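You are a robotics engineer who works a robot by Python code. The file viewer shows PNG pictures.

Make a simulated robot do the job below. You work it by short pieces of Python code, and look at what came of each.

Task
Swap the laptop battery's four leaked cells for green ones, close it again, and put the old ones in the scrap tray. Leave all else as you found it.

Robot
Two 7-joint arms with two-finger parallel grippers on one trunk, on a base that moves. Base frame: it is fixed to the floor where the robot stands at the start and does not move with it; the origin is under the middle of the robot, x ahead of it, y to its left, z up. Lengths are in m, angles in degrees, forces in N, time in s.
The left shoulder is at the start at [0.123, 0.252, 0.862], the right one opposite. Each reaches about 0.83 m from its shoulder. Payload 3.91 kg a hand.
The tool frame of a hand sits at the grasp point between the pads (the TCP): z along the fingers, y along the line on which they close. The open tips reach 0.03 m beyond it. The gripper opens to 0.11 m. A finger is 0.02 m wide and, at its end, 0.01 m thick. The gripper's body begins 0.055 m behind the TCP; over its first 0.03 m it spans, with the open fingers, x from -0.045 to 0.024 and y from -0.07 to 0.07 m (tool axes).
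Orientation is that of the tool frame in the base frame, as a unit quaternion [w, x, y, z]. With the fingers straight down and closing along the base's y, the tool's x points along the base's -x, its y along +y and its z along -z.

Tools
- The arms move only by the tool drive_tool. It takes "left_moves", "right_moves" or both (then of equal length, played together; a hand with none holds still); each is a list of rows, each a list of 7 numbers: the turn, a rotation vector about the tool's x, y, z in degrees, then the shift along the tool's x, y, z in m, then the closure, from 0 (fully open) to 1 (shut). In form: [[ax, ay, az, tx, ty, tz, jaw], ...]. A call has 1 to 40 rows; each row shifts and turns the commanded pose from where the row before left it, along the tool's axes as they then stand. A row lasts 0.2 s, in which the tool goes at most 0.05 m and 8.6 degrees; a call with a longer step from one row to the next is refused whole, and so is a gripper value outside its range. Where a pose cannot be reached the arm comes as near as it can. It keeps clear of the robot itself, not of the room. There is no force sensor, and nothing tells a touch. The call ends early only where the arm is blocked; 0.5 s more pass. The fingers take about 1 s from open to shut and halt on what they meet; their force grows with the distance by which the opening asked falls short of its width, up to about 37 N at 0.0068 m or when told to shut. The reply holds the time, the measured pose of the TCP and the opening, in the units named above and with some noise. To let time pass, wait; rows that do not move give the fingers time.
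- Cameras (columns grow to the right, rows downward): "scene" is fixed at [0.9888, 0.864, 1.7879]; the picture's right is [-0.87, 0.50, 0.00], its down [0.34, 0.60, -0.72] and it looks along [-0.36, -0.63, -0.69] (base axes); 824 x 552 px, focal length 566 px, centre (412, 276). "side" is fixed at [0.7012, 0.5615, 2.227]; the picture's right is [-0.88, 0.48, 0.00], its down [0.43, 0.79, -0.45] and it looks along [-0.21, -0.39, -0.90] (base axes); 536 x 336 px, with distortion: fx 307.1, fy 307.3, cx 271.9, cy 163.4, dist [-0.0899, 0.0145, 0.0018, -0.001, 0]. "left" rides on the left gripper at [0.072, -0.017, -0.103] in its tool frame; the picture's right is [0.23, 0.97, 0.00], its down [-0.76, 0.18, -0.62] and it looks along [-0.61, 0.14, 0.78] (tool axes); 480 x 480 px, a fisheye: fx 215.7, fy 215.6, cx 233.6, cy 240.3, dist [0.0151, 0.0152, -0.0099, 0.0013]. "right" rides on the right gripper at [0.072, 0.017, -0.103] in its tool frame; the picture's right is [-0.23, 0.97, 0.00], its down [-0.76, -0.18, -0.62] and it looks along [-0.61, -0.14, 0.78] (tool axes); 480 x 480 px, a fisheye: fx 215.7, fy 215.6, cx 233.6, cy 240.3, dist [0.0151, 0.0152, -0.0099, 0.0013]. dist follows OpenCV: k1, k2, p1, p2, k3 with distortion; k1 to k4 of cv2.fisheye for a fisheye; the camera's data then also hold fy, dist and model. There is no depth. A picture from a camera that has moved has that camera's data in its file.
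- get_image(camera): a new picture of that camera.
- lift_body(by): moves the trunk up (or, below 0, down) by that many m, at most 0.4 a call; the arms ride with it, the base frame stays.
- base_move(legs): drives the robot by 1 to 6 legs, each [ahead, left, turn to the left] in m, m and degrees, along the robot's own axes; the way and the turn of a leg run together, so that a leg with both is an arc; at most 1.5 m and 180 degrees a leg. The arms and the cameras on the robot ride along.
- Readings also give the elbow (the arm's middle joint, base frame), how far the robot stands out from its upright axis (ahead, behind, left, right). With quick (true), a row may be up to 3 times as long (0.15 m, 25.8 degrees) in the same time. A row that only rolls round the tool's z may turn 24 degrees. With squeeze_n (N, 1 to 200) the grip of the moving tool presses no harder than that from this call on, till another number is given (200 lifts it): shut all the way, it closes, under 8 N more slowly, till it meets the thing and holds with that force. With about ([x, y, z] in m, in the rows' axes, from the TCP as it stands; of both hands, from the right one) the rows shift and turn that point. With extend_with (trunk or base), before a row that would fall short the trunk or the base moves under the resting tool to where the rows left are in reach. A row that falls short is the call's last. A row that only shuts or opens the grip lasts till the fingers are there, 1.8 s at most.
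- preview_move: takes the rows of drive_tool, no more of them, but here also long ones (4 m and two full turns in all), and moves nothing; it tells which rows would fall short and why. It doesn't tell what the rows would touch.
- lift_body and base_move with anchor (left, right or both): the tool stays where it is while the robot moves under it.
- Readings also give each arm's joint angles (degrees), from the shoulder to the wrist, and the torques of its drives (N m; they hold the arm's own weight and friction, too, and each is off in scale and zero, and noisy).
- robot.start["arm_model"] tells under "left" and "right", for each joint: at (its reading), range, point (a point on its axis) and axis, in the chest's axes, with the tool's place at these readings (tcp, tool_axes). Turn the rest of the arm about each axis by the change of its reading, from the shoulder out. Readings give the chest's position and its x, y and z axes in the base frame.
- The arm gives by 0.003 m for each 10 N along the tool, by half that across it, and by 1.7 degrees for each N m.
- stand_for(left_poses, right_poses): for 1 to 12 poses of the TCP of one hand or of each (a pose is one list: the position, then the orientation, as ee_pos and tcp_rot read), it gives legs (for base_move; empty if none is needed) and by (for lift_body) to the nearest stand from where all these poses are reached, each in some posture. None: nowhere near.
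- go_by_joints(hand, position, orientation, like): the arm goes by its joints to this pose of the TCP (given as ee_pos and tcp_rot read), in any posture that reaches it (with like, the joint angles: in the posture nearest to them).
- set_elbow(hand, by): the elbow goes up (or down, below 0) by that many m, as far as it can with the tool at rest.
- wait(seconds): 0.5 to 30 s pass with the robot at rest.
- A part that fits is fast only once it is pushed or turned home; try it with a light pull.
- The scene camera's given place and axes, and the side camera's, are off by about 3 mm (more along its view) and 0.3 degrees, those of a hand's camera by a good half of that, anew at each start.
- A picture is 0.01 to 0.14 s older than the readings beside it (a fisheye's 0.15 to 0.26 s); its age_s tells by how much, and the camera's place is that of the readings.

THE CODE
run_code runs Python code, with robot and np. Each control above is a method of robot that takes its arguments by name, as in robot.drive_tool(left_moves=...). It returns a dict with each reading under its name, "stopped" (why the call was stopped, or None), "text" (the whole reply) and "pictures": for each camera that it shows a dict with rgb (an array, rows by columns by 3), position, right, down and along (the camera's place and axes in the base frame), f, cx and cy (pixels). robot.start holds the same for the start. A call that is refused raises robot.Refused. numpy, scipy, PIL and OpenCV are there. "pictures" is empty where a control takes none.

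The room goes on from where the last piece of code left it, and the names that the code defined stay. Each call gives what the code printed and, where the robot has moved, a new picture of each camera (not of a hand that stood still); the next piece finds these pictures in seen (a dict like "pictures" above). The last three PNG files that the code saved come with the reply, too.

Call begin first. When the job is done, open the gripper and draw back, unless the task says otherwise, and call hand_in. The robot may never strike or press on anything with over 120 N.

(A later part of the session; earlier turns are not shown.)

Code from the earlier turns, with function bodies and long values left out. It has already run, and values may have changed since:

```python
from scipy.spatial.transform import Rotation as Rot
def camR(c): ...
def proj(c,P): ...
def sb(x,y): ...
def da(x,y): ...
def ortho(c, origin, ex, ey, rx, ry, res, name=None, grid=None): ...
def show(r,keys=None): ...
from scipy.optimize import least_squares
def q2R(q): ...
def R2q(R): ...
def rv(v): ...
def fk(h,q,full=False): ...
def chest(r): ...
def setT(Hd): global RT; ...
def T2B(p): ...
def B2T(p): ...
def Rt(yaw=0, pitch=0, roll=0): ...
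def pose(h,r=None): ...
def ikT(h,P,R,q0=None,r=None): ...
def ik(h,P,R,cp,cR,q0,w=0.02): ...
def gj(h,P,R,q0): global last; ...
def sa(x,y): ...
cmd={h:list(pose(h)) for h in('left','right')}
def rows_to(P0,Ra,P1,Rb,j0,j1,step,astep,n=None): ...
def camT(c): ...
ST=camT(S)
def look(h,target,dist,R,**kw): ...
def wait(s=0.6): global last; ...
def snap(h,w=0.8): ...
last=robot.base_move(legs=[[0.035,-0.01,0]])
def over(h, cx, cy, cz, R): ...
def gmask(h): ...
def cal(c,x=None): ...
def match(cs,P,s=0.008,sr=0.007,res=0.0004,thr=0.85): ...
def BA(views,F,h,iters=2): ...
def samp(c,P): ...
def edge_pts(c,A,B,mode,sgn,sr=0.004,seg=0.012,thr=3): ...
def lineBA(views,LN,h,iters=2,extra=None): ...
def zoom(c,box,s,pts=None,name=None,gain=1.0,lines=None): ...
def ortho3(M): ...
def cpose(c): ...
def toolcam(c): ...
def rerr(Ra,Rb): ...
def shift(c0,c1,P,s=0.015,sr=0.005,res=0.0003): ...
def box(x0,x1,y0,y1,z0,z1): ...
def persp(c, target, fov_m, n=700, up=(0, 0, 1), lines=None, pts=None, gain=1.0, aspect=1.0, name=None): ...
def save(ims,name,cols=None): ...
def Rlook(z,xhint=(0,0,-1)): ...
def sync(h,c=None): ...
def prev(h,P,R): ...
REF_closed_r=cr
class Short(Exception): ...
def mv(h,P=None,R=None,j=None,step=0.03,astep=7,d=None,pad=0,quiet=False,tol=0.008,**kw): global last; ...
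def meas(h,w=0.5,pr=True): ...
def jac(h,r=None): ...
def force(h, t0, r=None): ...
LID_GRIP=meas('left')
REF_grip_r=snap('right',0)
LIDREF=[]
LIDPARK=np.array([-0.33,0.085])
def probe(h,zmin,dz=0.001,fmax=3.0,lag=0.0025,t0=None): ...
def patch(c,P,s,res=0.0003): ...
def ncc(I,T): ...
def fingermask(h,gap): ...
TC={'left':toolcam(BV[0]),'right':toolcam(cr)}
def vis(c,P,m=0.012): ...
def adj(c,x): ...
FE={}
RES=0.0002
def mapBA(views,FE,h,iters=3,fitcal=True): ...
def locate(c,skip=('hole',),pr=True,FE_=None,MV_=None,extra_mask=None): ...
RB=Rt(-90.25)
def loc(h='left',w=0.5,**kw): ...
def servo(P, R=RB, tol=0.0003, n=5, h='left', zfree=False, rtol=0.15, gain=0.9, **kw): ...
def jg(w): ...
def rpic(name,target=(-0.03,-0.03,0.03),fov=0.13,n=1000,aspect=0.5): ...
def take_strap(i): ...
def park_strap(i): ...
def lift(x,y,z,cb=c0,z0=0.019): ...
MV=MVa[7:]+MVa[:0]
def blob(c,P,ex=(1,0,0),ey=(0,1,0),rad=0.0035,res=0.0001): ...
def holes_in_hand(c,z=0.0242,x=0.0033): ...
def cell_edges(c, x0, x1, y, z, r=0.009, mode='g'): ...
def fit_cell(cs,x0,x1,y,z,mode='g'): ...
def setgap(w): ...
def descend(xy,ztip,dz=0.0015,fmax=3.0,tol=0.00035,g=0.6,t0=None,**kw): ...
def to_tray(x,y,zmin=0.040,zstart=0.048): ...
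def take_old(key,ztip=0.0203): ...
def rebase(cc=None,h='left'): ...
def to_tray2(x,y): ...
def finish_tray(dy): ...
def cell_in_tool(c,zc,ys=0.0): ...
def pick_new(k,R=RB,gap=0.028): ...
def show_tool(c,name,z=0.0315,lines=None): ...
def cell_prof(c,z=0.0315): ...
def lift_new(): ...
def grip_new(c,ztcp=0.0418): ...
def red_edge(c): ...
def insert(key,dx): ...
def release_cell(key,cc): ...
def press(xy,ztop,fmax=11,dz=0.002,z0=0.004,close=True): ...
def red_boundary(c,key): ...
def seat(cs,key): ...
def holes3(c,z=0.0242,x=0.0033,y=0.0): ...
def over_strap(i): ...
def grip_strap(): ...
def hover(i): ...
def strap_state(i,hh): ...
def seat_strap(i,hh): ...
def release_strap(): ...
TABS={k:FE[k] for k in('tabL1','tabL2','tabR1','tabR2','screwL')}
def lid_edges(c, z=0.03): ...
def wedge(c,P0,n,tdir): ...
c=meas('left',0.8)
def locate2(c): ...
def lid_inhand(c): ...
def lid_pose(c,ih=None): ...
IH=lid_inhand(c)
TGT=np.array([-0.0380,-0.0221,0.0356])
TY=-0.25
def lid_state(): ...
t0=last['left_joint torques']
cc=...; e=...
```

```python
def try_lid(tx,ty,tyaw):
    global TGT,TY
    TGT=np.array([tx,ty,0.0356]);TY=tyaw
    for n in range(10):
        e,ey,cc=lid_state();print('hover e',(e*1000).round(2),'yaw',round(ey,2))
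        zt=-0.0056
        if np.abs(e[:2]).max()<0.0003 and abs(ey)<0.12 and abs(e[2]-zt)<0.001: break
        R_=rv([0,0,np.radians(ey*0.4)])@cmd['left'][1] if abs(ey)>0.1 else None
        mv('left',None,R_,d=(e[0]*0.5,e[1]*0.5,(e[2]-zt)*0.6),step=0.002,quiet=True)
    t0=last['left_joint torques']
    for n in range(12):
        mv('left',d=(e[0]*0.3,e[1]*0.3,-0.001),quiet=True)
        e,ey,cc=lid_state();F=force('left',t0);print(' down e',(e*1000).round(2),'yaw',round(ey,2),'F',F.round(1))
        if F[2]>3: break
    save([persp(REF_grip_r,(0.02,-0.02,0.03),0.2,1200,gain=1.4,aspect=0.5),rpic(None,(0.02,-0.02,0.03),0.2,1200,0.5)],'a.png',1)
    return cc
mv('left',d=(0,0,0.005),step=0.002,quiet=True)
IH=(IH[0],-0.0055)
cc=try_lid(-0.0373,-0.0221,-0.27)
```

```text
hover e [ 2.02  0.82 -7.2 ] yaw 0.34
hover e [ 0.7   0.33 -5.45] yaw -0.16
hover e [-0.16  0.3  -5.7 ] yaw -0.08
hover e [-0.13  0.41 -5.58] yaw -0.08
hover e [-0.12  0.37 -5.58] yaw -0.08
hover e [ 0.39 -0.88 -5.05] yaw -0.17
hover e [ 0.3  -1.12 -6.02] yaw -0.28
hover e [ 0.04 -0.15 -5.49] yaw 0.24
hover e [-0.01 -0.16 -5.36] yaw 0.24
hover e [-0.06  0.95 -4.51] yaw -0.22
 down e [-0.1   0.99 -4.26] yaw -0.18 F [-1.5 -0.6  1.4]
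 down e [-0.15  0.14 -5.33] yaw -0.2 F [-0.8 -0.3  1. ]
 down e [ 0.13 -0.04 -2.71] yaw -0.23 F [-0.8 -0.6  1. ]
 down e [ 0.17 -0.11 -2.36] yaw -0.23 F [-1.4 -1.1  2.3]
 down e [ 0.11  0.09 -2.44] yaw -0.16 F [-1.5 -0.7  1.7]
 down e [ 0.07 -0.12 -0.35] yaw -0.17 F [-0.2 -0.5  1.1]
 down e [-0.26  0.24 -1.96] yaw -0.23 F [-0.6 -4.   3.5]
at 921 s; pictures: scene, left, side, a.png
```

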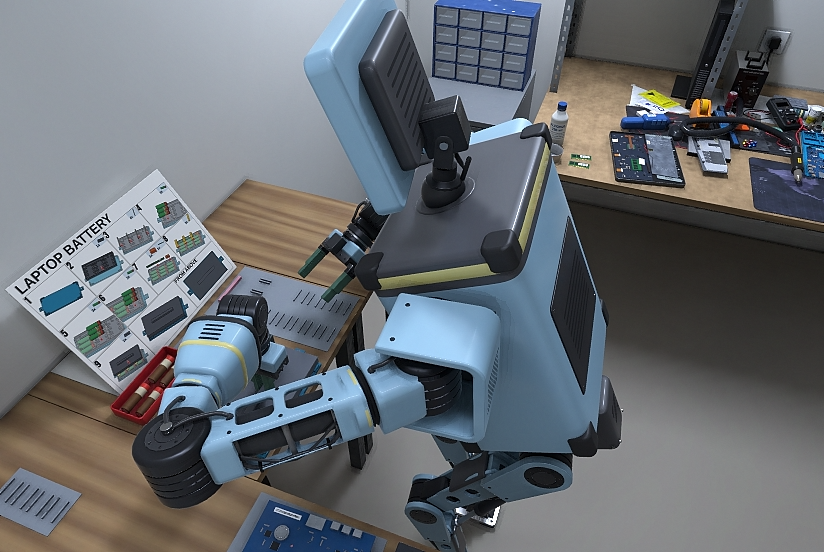

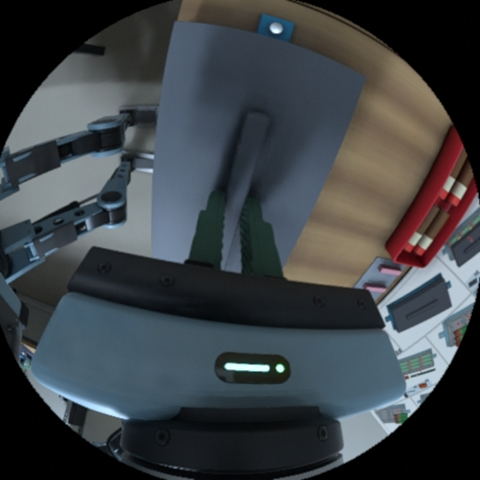

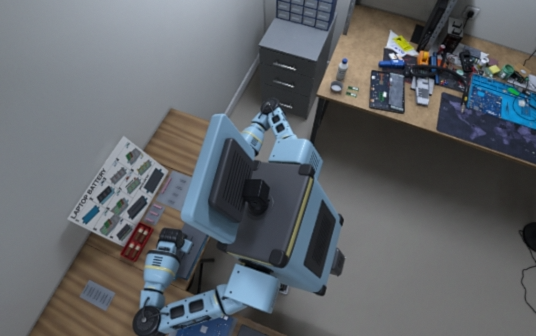

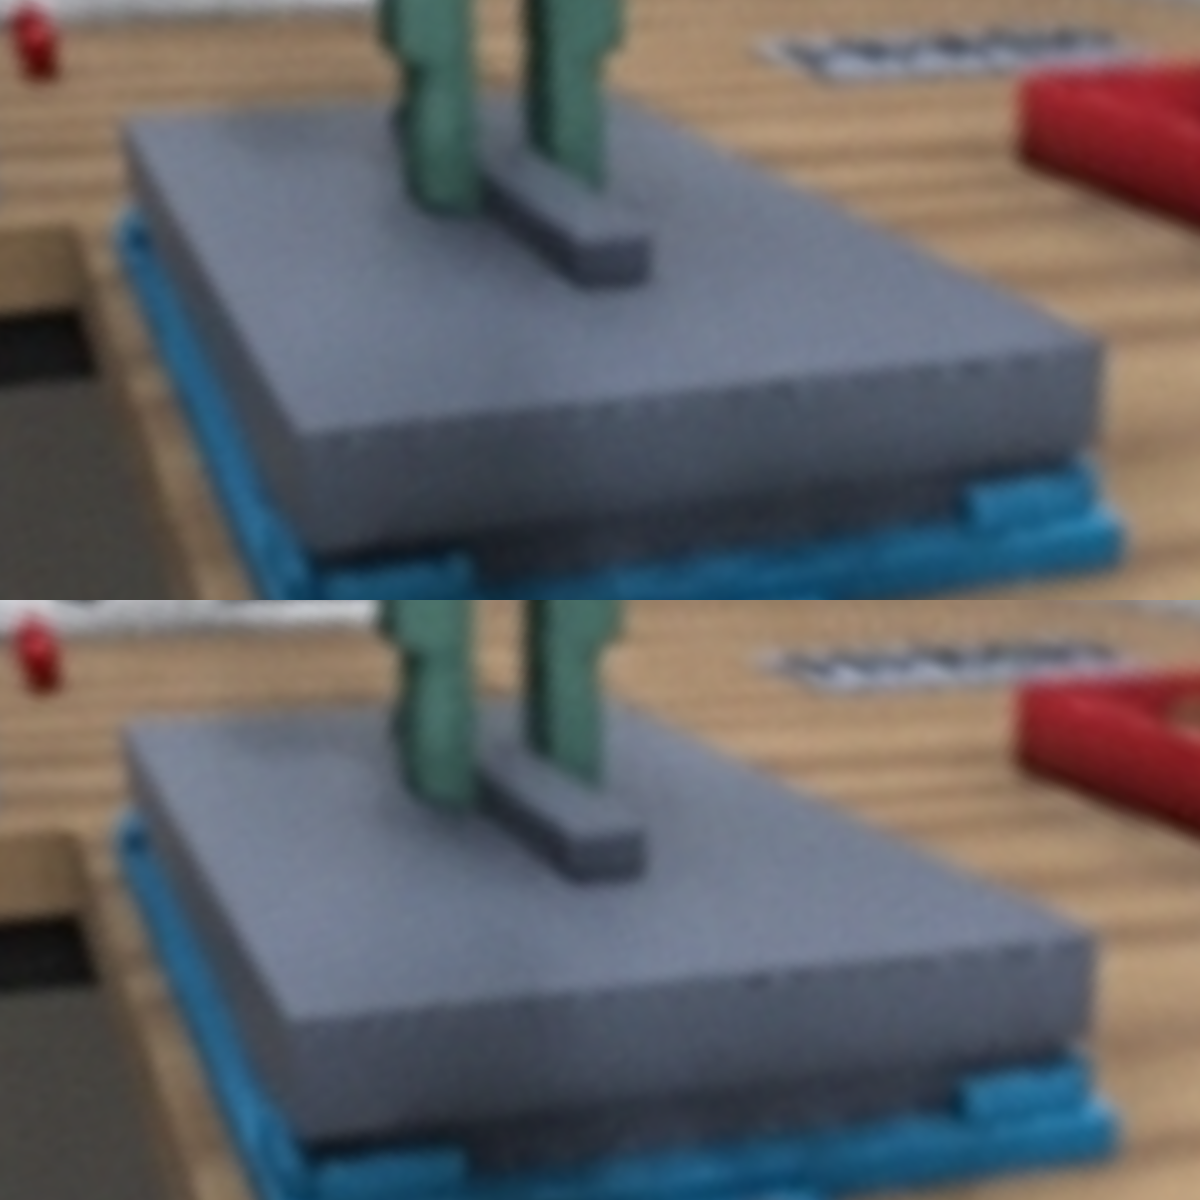

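```python
t0=last['left_joint torques'];z1=cmd['left'][0][2];ims=[persp(REF_grip_r,(0.02,-0.02,0.03),0.2,1200,gain=1.4,aspect=0.5)]
for n in range(6):
    mv('left',d=(0,0,-0.0015),quiet=True,tol=0.02)
    e,ey,cc=lid_state();F=force('left',t0);print(' e',(e*1000).round(2),'yaw',round(ey,2),'F',F.round(1),'inhand z',lid_inhand(cc)[0][2].round(4))
    if F[2]>13: break
mv('left',d=(0,0,z1+0.002-cmd['left'][0][2]),step=0.002,quiet=True,tol=0.02)
e,ey,cc=lid_state();print(e*1000,force('left',t0))
save(ims+[rpic(None,(0.02,-0.02,0.03),0.2,1200,0.5)],'a.png',1)
```

```text
e [-0.24  0.24 -1.96] yaw -0.23 F [-0.2  0.5  2.1] inhand z 0.032
 e [-0.26  0.25 -1.97] yaw -0.23 F [-0.3  0.   4.8] inhand z 0.0319
 e [-0.26  0.24 -1.93] yaw -0.23 F [-1.3 -0.3  6.7] inhand z 0.0319
 e [-0.25  0.23 -1.95] yaw -0.23 F [-1.4 -1.   9.8] inhand z 0.0319
 e [-0.26  0.23 -1.93] yaw -0.23 F [-1.9 -1.2 11.3] inhand z 0.0319
 e [-0.27  0.21 -1.93] yaw -0.23 F [-4.1 -2.7 15. ] inhand z 0.0319
[-0.2647  0.2457 -1.9274] [-3.6914  1.6357 -2.9965]
at 929 s; pictures: scene, side, a.png
```

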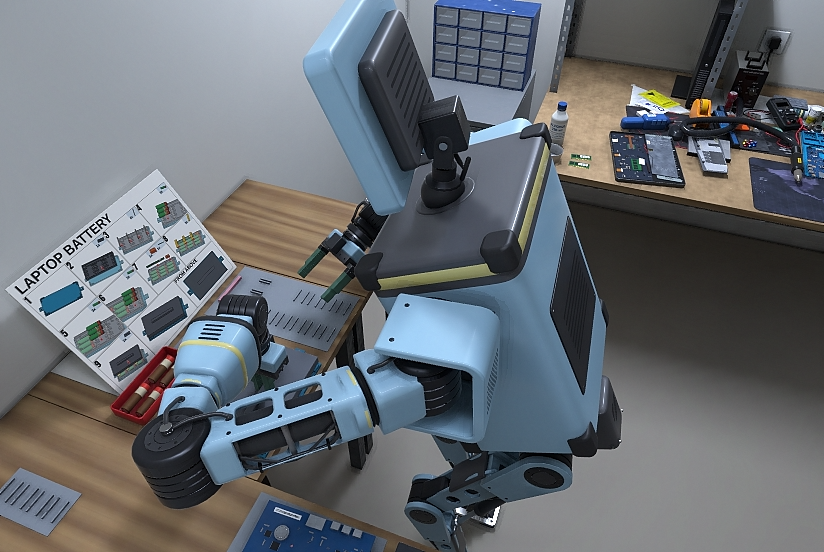

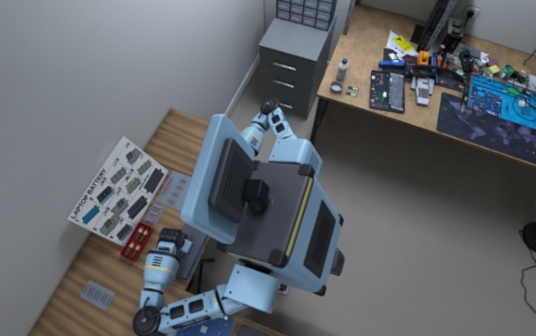

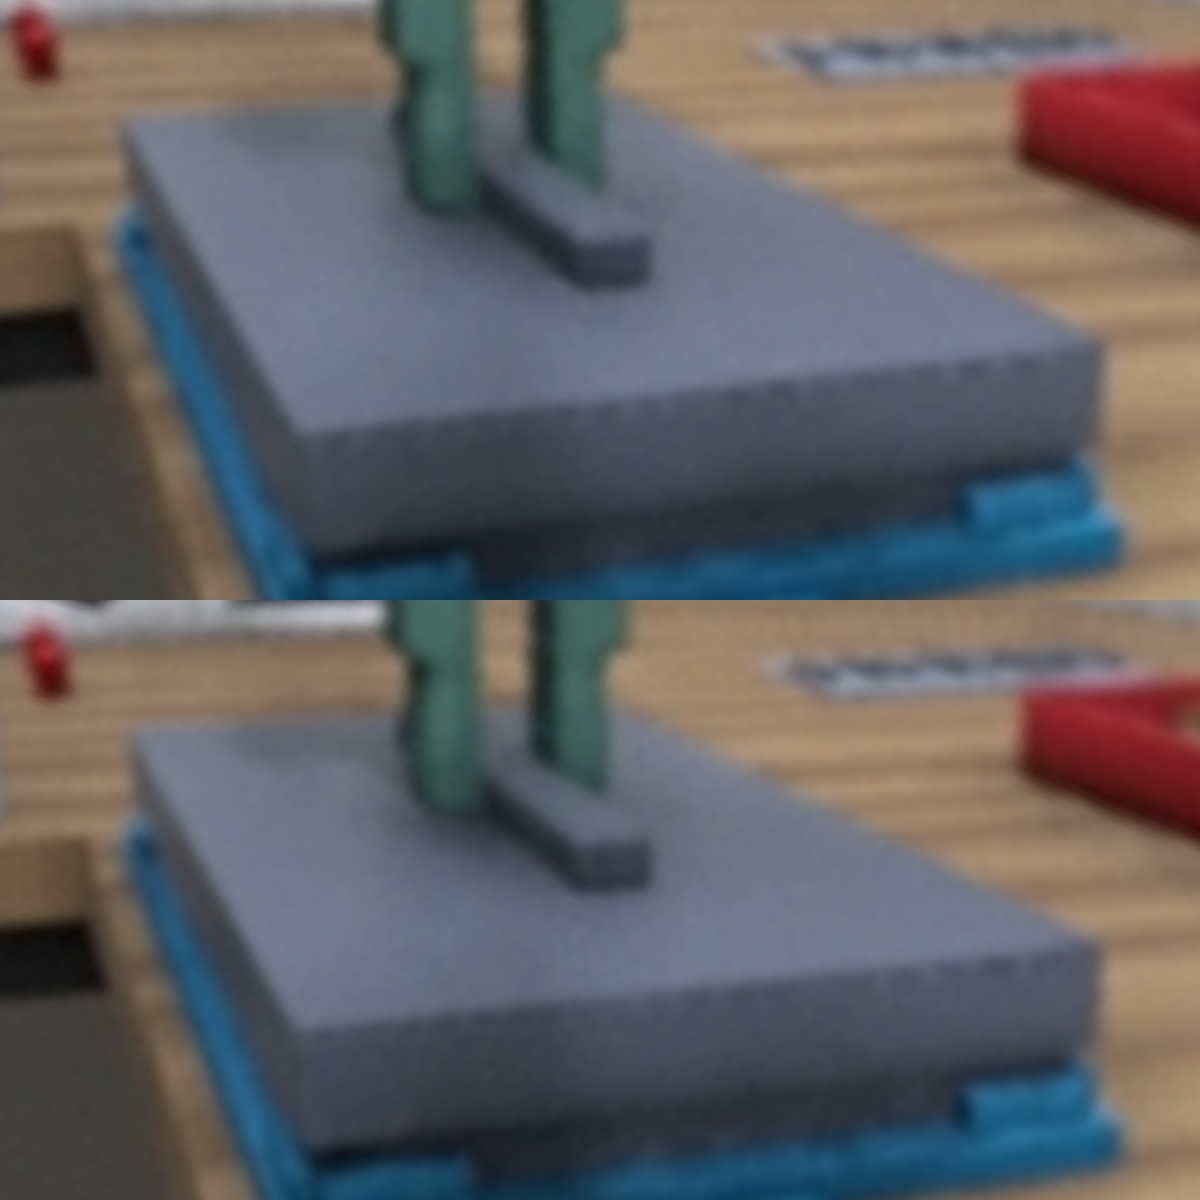

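```python
mv('left',j=0.78,quiet=True);mv('left',d=(0,0,0.04),step=0.006,quiet=True)
mv('left',[0.0,0.03,0.12],Rt(-20),j=0,quiet=True)
for n in range(3):
    c=snap('right',0.8);d=REF_closed_r['position']-c['position'];er=Rot.from_matrix(ortho3(camR(REF_closed_r))@ortho3(camR(c)).T).as_rotvec();print(d*1000,np.degrees(er))
    if np.abs(d).max()<0.0012: break
    mv('right',d=d*0.8,step=0.002,quiet=True)
RC2=snap('right',0.8)
save([persp(x,(0.06,-0.02,0.02),0.16,1300,gain=1.5,aspect=0.4) for x in (REF_closed_r,RC2)],'a.png',1)
```

```text
[-0.8891 -2.1306  5.3   ] [-0.3046 -0.0524 -0.0529]
[-1.0764 -1.5784 -1.5   ] [-0.2239  0.083  -0.139 ]
[ 0.9847 -1.6218  0.6   ] [-0.2515 -0.1462 -0.1534]
at 939 s; pictures: scene, right, left, side, a.png
```

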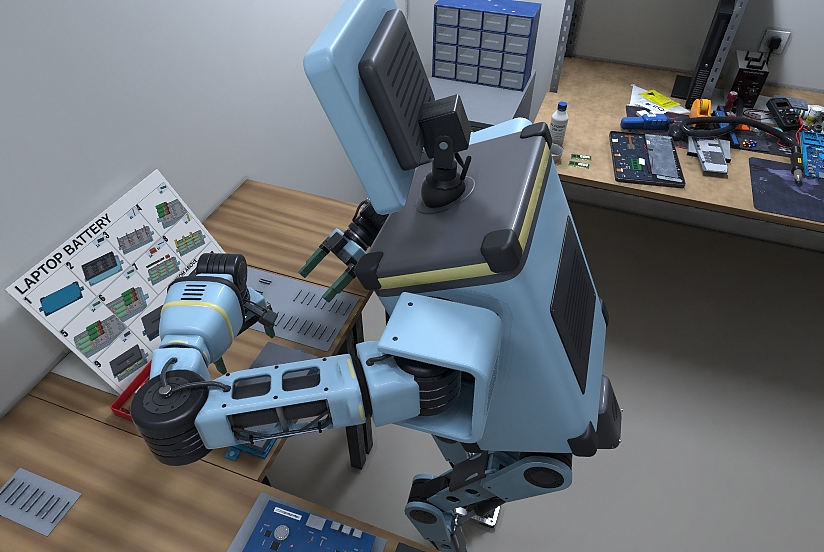

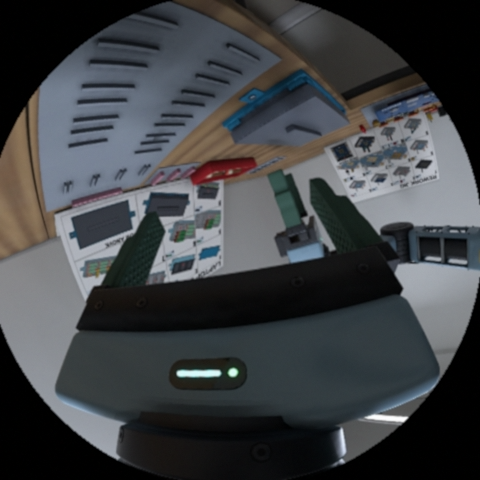

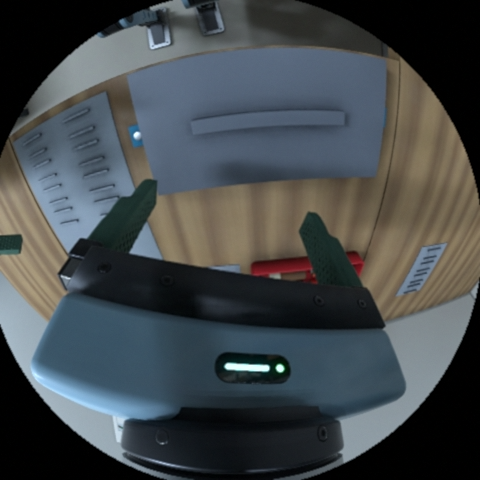

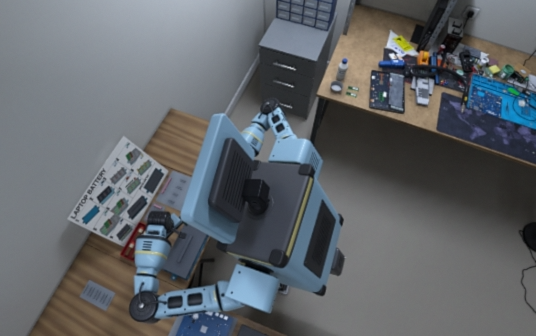

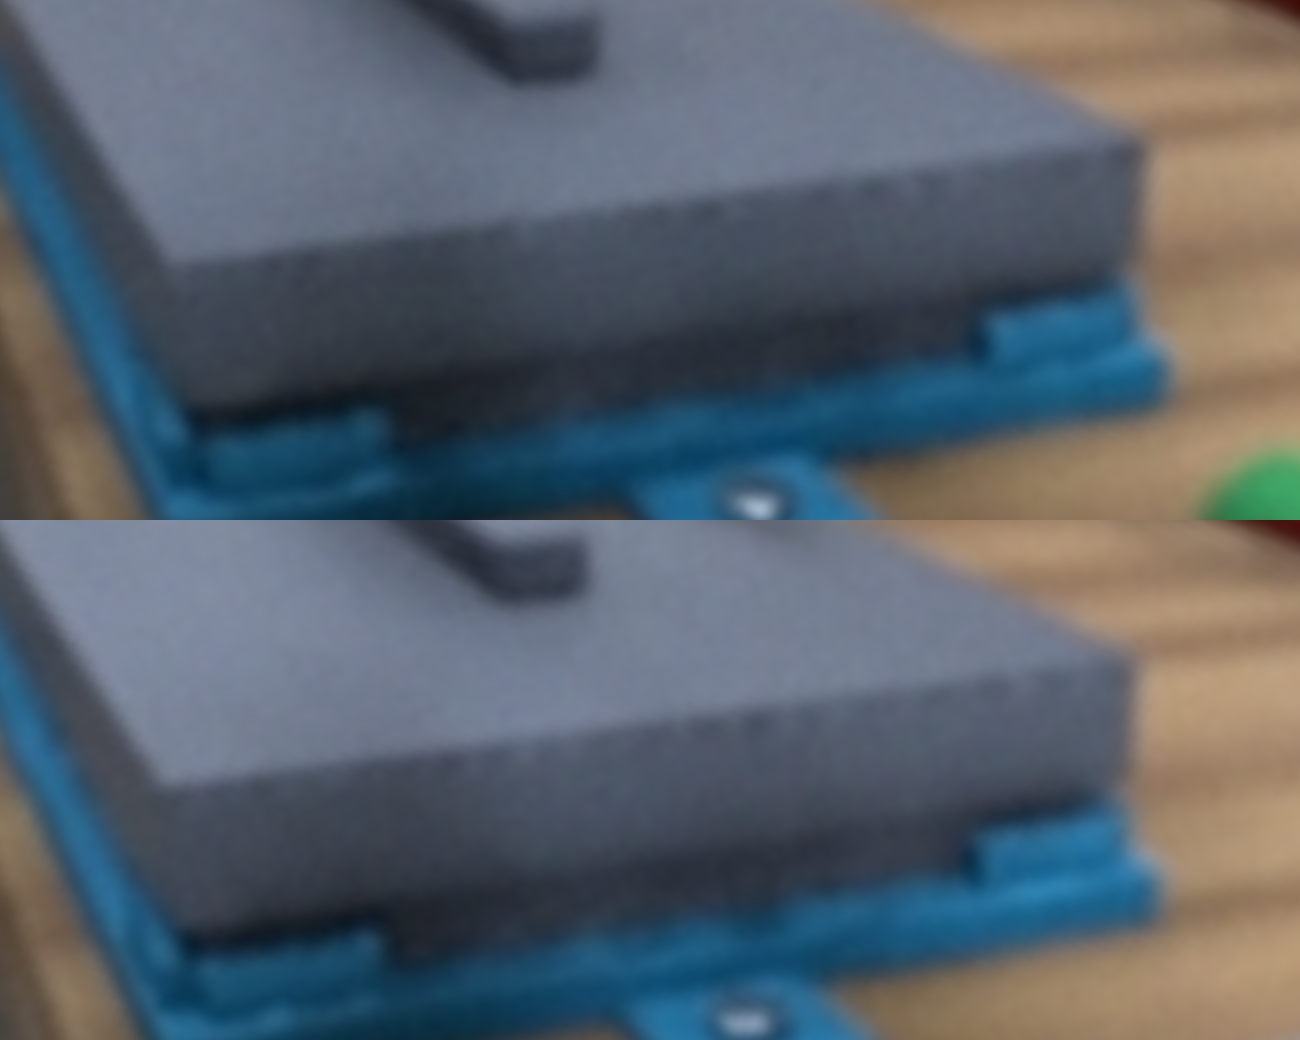

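```python
mv('left',[0.012,-0.022,0.09],RB,j=1.0,squeeze_n=12,quiet=True)
for x in(0.012,-0.085):
    mv('left',[x,-0.022,0.088],step=0.02,quiet=True)
    mv('left',[x,-0.022,0.077],step=0.003,quiet=True);c=meas('left');t0=last['left_joint torques']
    for n in range(9):
        mv('left',d=(0,0,-0.002),quiet=True,tol=0.02);c=meas('left',pr=False);F=force('left',t0);print(' ',(c['p']*1000).round(1),F.round(1))
        if F[2]>13: break
    mv('left',[x,-0.022,0.088],step=0.004,quiet=True,tol=0.02)
mv('left',[-0.04,0.03,0.13],Rt(-20),j=0,squeeze_n=200,quiet=True)
RC3=snap('right',0.8)
def reg(c0,c1,P,s=14,sr=14,fov=0.06,n=200):
    a=persp(c0,P,fov,n)['rgb'].astype(np.float32);b=persp(c1,P,fov,n)['rgb'].astype(np.float32);m=n//2;s=int(s);
    d,sc=ncc(np.ascontiguousarray(b[m-s-sr:m+s+sr+1,m-s-sr:m+s+sr+1]),np.ascontiguousarray(a[m-s:m+s+1,m-s:m+s+1]))
    return (None if d is None else (d[:2]*fov/n*1000).round(2)),round(float(sc),2)
PT={'lid FR':(0.076,-0.082,0.0344),'lid BR':(0.076,0.038,0.0344),'lid FL':(-0.15,-0.082,0.0344),'rib R':(0.027,-0.022,0.04),'rib L':(-0.10,-0.022,0.04),
    'jig FR':(0.08,-0.083,0.003),'jig BR':(0.08,0.04,0.003),'jig FL':(-0.153,-0.083,0.005),'tab':(0.09,-0.022,0.003)}
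for k,P in PT.items(): print(k,reg(REF_closed_r,RC3,P,25))
```

```text
left meas [ 15.6 -22.5  76.6] -cmd [ 3.6 -0.5 -0.4] rot [-0.13  0.08  0.08] gap 0.0224 tq [10.2, -0.05, 5.37, 0.69, 0.03, -0.04, 0.1]
  [ 13.6 -22.6  75.4] [-0.2  0.2  1.7]
  [ 13.6 -22.5  75.3] [-0.6 -0.2  5.2]
  [ 13.6 -22.6  75.3] [-1.7 -0.9  8.4]
  [ 13.7 -22.6  75.3] [-2.2 -1.2 11.3]
  [ 13.7 -22.6  75.3] [-2.9 -2.1 14.7]
left meas [-81.2 -22.5  76.2] -cmd [ 3.8 -0.5 -0.8] rot [0.02 0.06 0.03] gap 0.0 tq [9.33, 0.55, 5.22, 0.92, 0.0, -0.01, 0.11]
  [-83.3 -22.5  75.2] [-1.1 -0.7  1.8]
  [-83.3 -22.5  75.1] [-0.9 -1.   4. ]
  [-83.3 -22.6  75.1] [-1.9 -1.6  7.4]
  [-83.3 -22.6  75.1] [-2.4 -2.3 10.3]
  [-83.3 -22.5  75.1] [-2.8 -4.8 14.3]
lid FR (array([-1.2 ,  0.01]), 0.99)
lid BR (array([-1.14, -0.07]), 0.99)
lid FL (array([-1.01, -0.36]), 0.98)
rib R (array([-1.19, -0.22]), 1.0)
rib L (array([-0.96, -0.22]), 0.99)
jig FR (array([-0.97, -0.17]), 0.99)
jig BR (array([-0.91, -0.08]), 0.99)
jig FL (array([-1.48, -0.63]), 0.99)
tab (array([-1.22, -0.3 ]), 0.95)
at 965 s; pictures: scene, left, side
```

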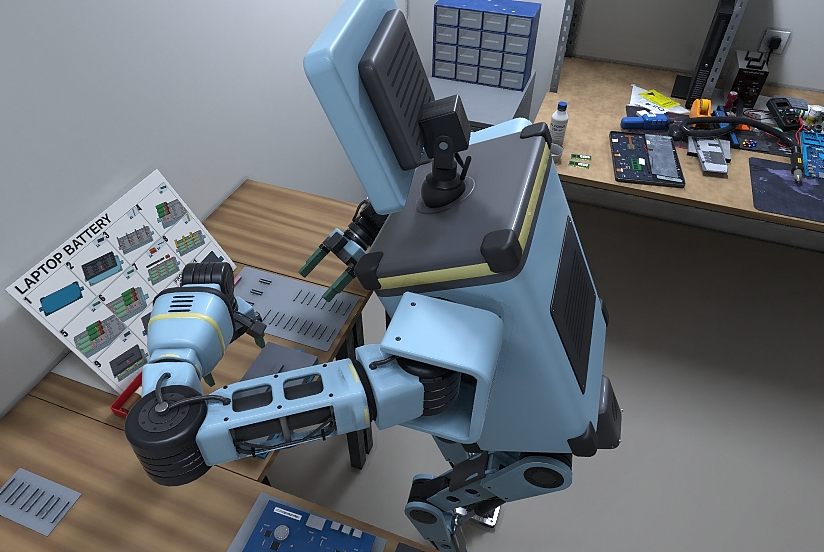

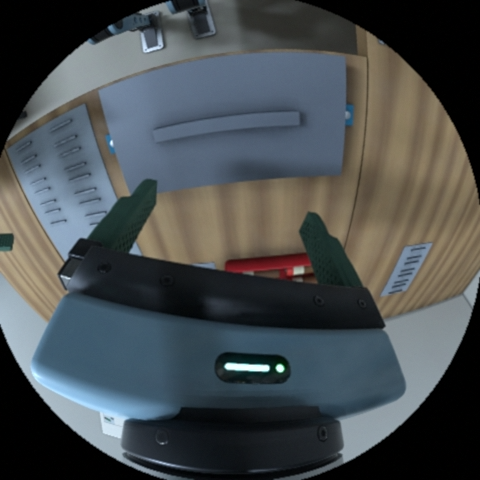

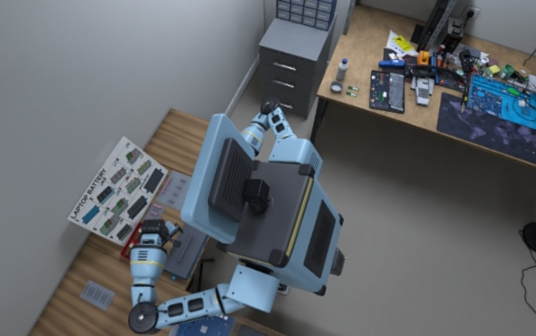

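```python
mv('right',cmd['right'][0]+[0.21,0.10,0.06],quiet=True)
mv('right',[0.45,0.03,0.28],Rt(30,-20),quiet=True)
mv('left',[-0.09,0.22-0.017+0.03,0.16],Rt(0),quiet=True);ct=cal(meas('left',0.8))
ortho(ct,(0,0,0.011),[1,0,0],[0,1,0],(-0.21,0.14),(0.14,0.3),0.0003,'c.png',0.02)
mv('left',[-0.30,0.0,0.28],Rt(0),quiet=True);wait(1.0)
S2=camT(robot.get_image(camera='scene')['pictures']['scene'])
save([zoom(x,(90,240,380,480),3.2) for x in (ST,S2)],'a.png')
for k,P in {'lid BL':(-0.15,0.038,0.0344),'lid FL':(-0.15,-0.082,0.0344),'lid BR':(0.076,0.038,0.0344),'rib L':(-0.10,-0.022,0.04),'rib R':(0.027,-0.022,0.04),'tab':(-0.167,-0.022,0.003),'tray':(-0.175,0.173,0.024),'tray2':(-0.005,0.173,0.024),'pink':(0.058,0.21,0.01),'pink2':(0.21,0.226,0.01),'board':(-0.137,0.407,0.267)}.items(): print(k,reg(ST,S2,P,30,fov=0.1))
print(last['text'])
```

```text
left meas [-88.5 230.5 157.7] -cmd [ 1.5 -2.5 -2.3] rot [-0.02 -0.18  0.11] gap 0.11 tq [14.54, 0.28, 4.22, -0.06, 0.0, -0.01, 0.1]
lid BL (array([-0.01, -0.  ]), 1.0)
lid FL (array([-0.04, -0.03]), 1.0)
lid BR (array([-0.09,  0.03]), 0.97)
rib L (array([-0.05, -0.02]), 1.0)
rib R (array([-0.04, -0.03]), 0.99)
tab (array([ 0.01, -0.02]), 1.0)
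tray (None, 0.0)
tray2 (array([0.22, 0.14]), 0.98)
pink (array([ 0., -0.]), 1.0)
pink2 (array([-0.02, -0.02]), 1.0)
board (array([-0.01, -0.01]), 1.0)
time: 975.8
left_ee_pos: [1.126, 0.2893, 1.0783]
left_tcp_rot: [0.001, 0.42, 0.908, 0.002]
left_finger_gap: 0.11
left_joint angles: [131.3, 72.8, -86.8, 103.7, 98.7, -106.1, 30.2]
left_joint torques: [7.65, -3.02, 5.31, -0.6, -0.01, 0.01, 0.09]
left_elbow: [1.0442, 0.5722, 1.1788]
right_ee_pos: [0.5761, -0.215, 1.0792]
right_tcp_rot: [0.173, 0.168, 0.97, -0.031]
right_finger_gap: 0.1098
right_joint angles: [137.5, 73.1, -92.7, 122.8, 97.0, -82.9, 22.8]
right_joint torques: [10.92, -4.1, 6.76, -1.51, -0.16, 0.33, -0.11]
right_elbow: [0.2107, -0.1808, 1.1907]
trunk travel left (down, up): [-0.409, 0.106]
robot x, y, heading: [0.5068, 0.3289, -47.5]
stands out: [0.5, 0.288, 0.628, 0.63]
chest position: [0.5371, 0.2988, 1.1534]
chest axes: [[0.6064, -0.6625, -0.4397], [0.7376, 0.6752, 0.0], [0.2969, -0.3244, 0.8981]]
at 976 s; pictures: scene, right, left, side, c.png, a.png
```

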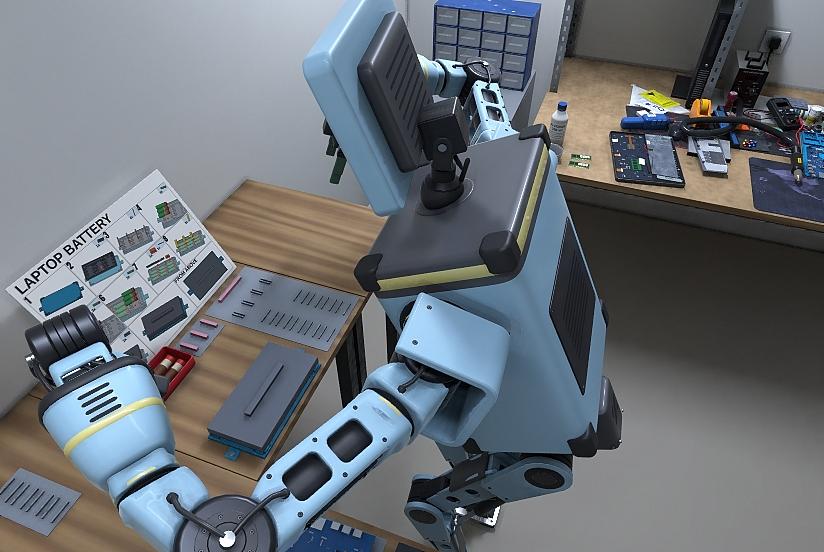

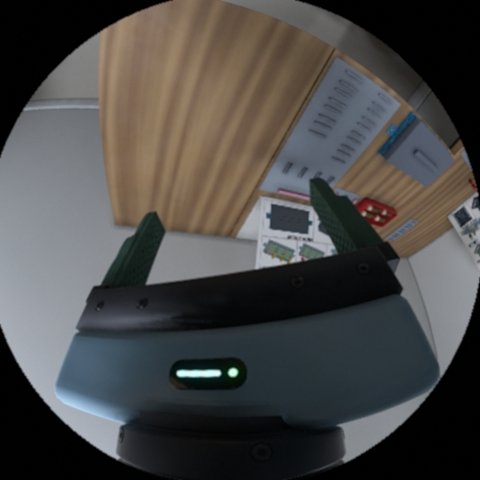

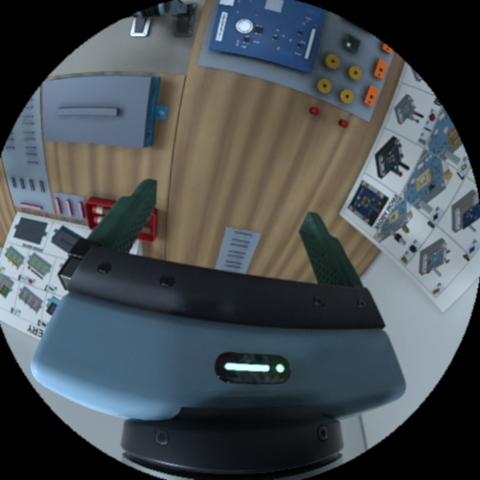

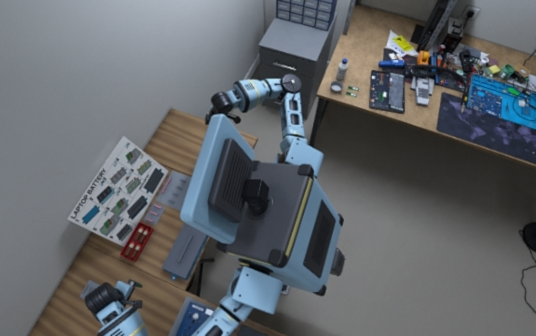

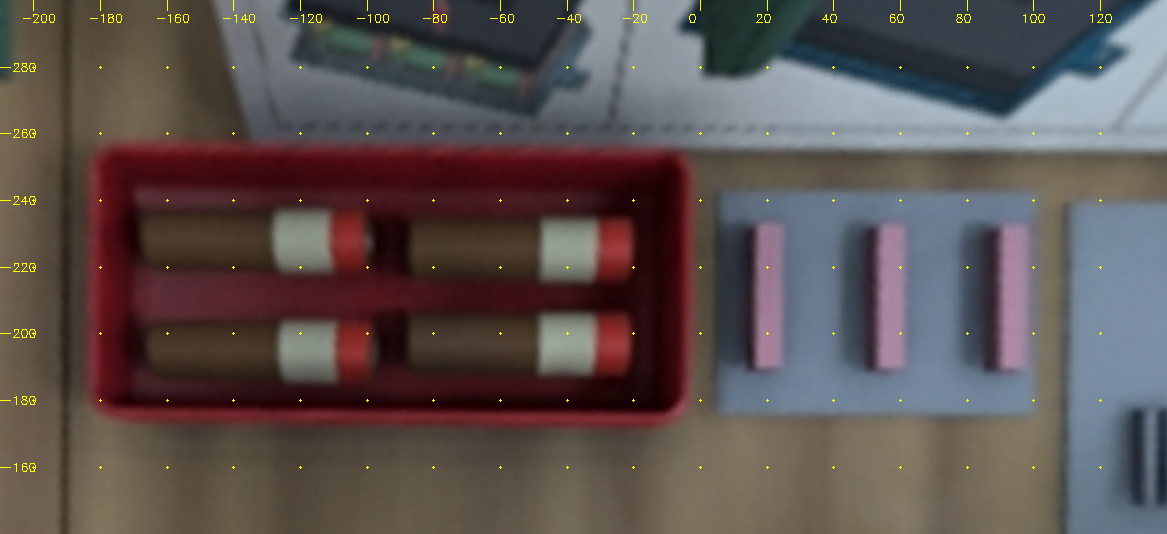

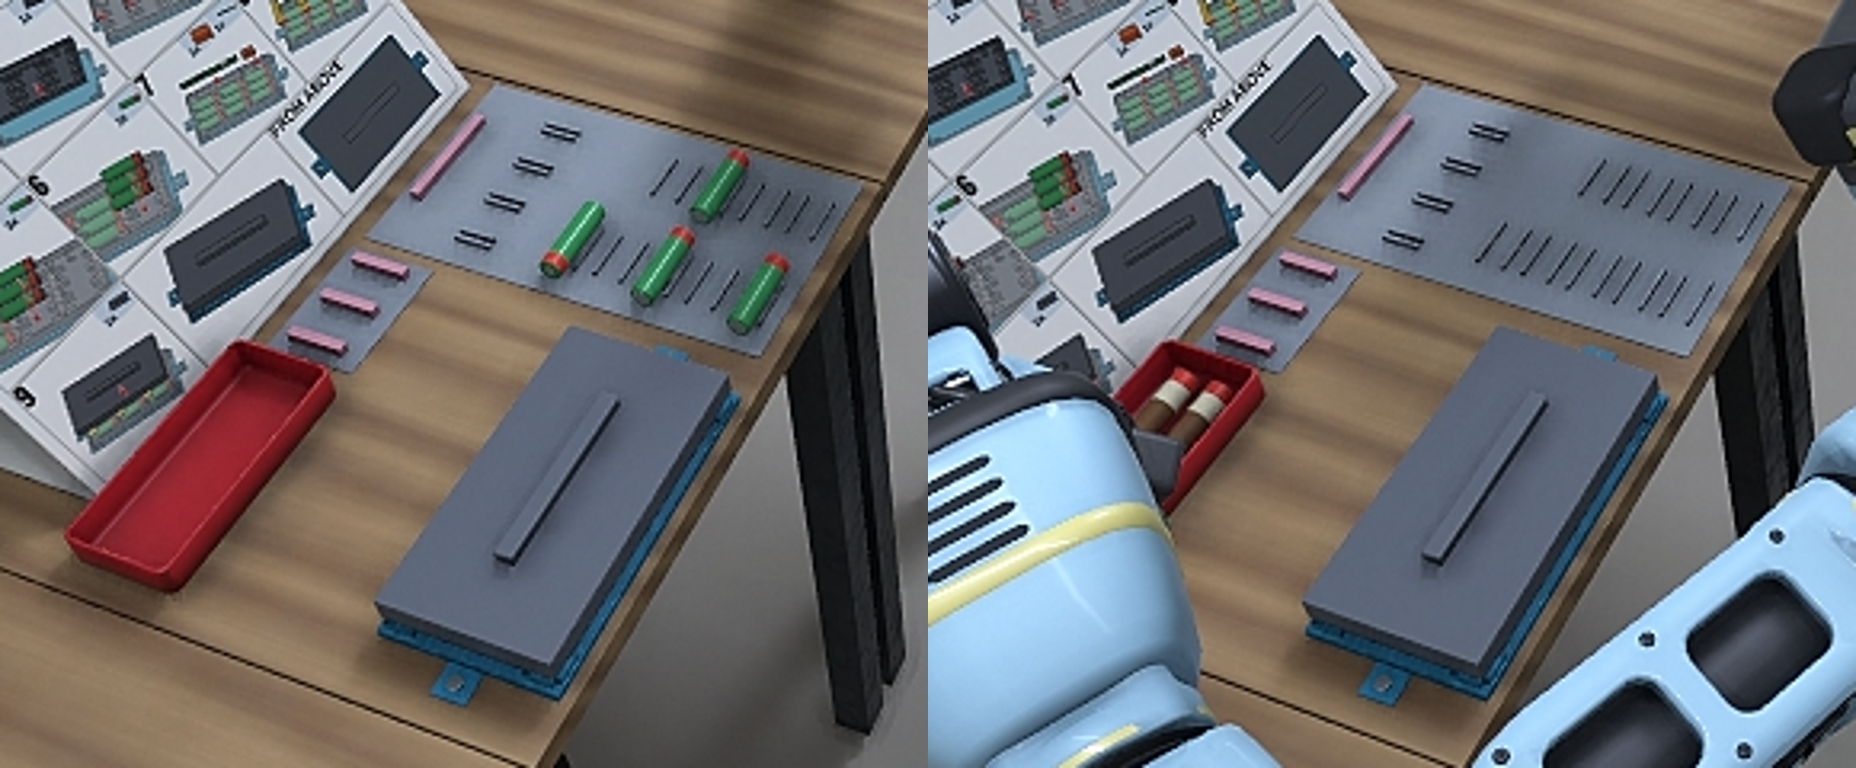

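```python
from PIL import Image
r=robot.get_image(camera="scene")
Image.fromarray(r["pictures"]["scene"]["rgb"]).resize((1648,1104),Image.LANCZOS).save("final_scene.png")
print(r["text"][:1500])
```

```text
taken
at 976 s; pictures: final_scene.png
```

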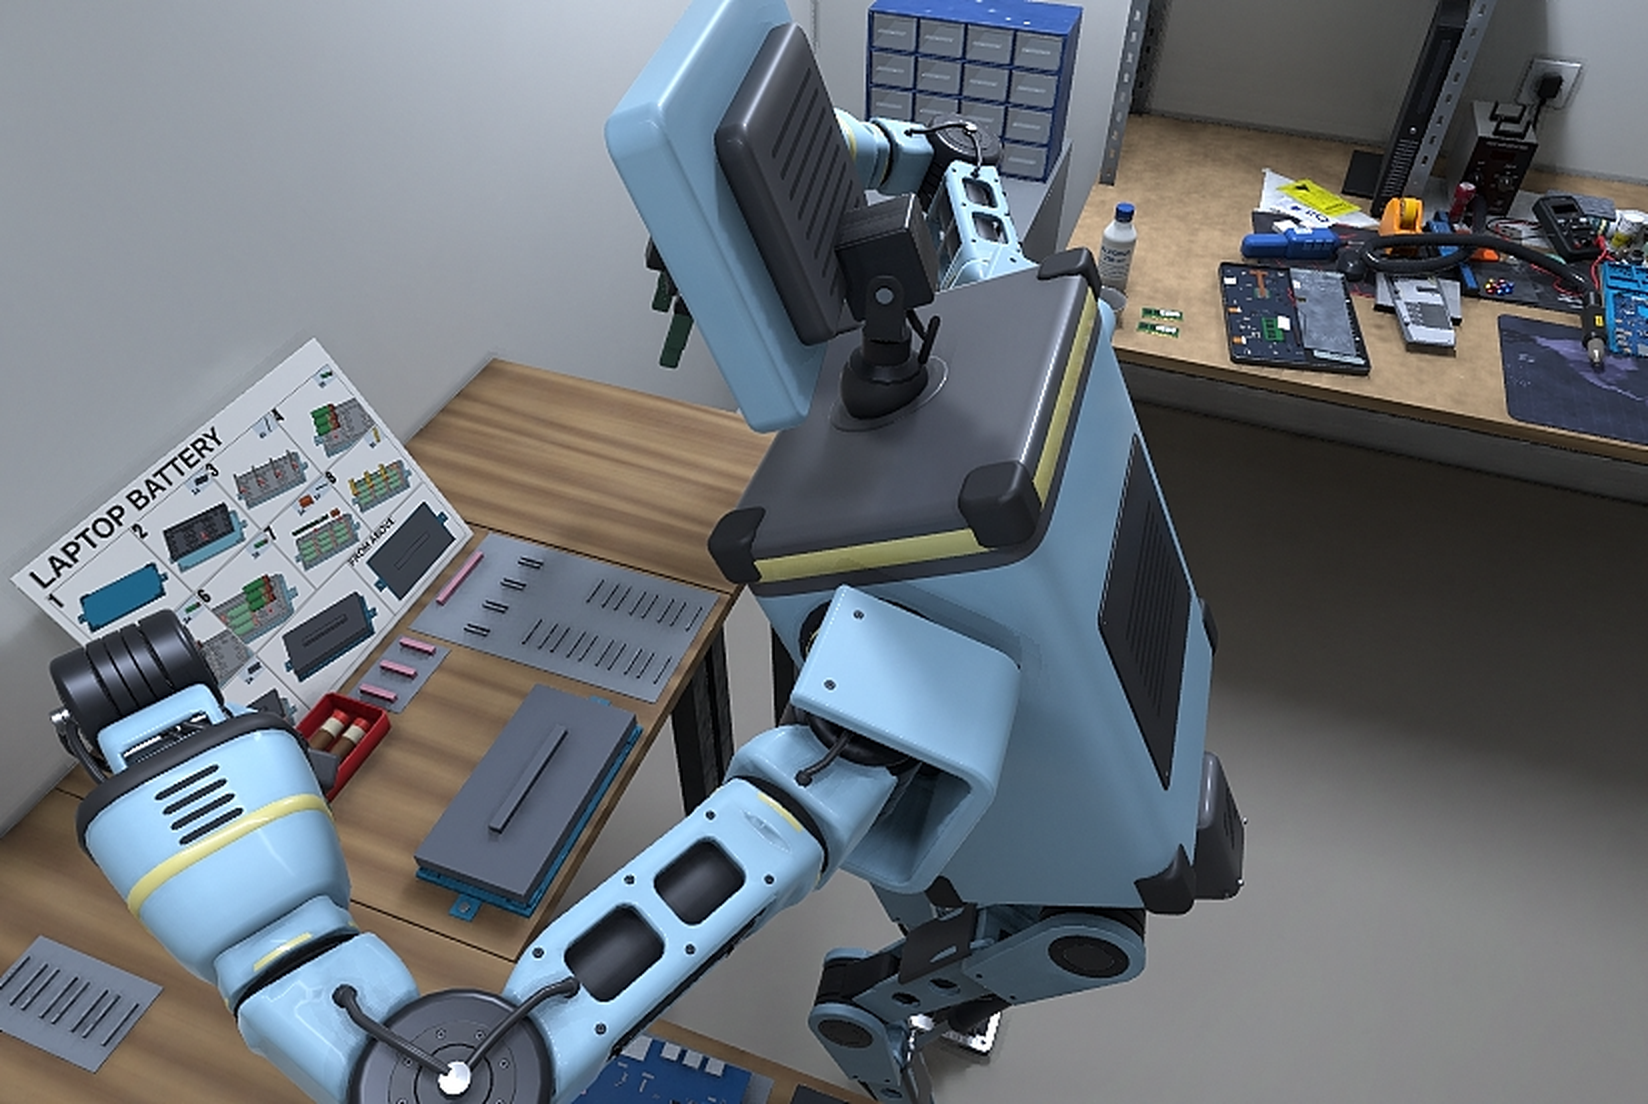

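Request:
hand_in()

```text
Handed in.
```

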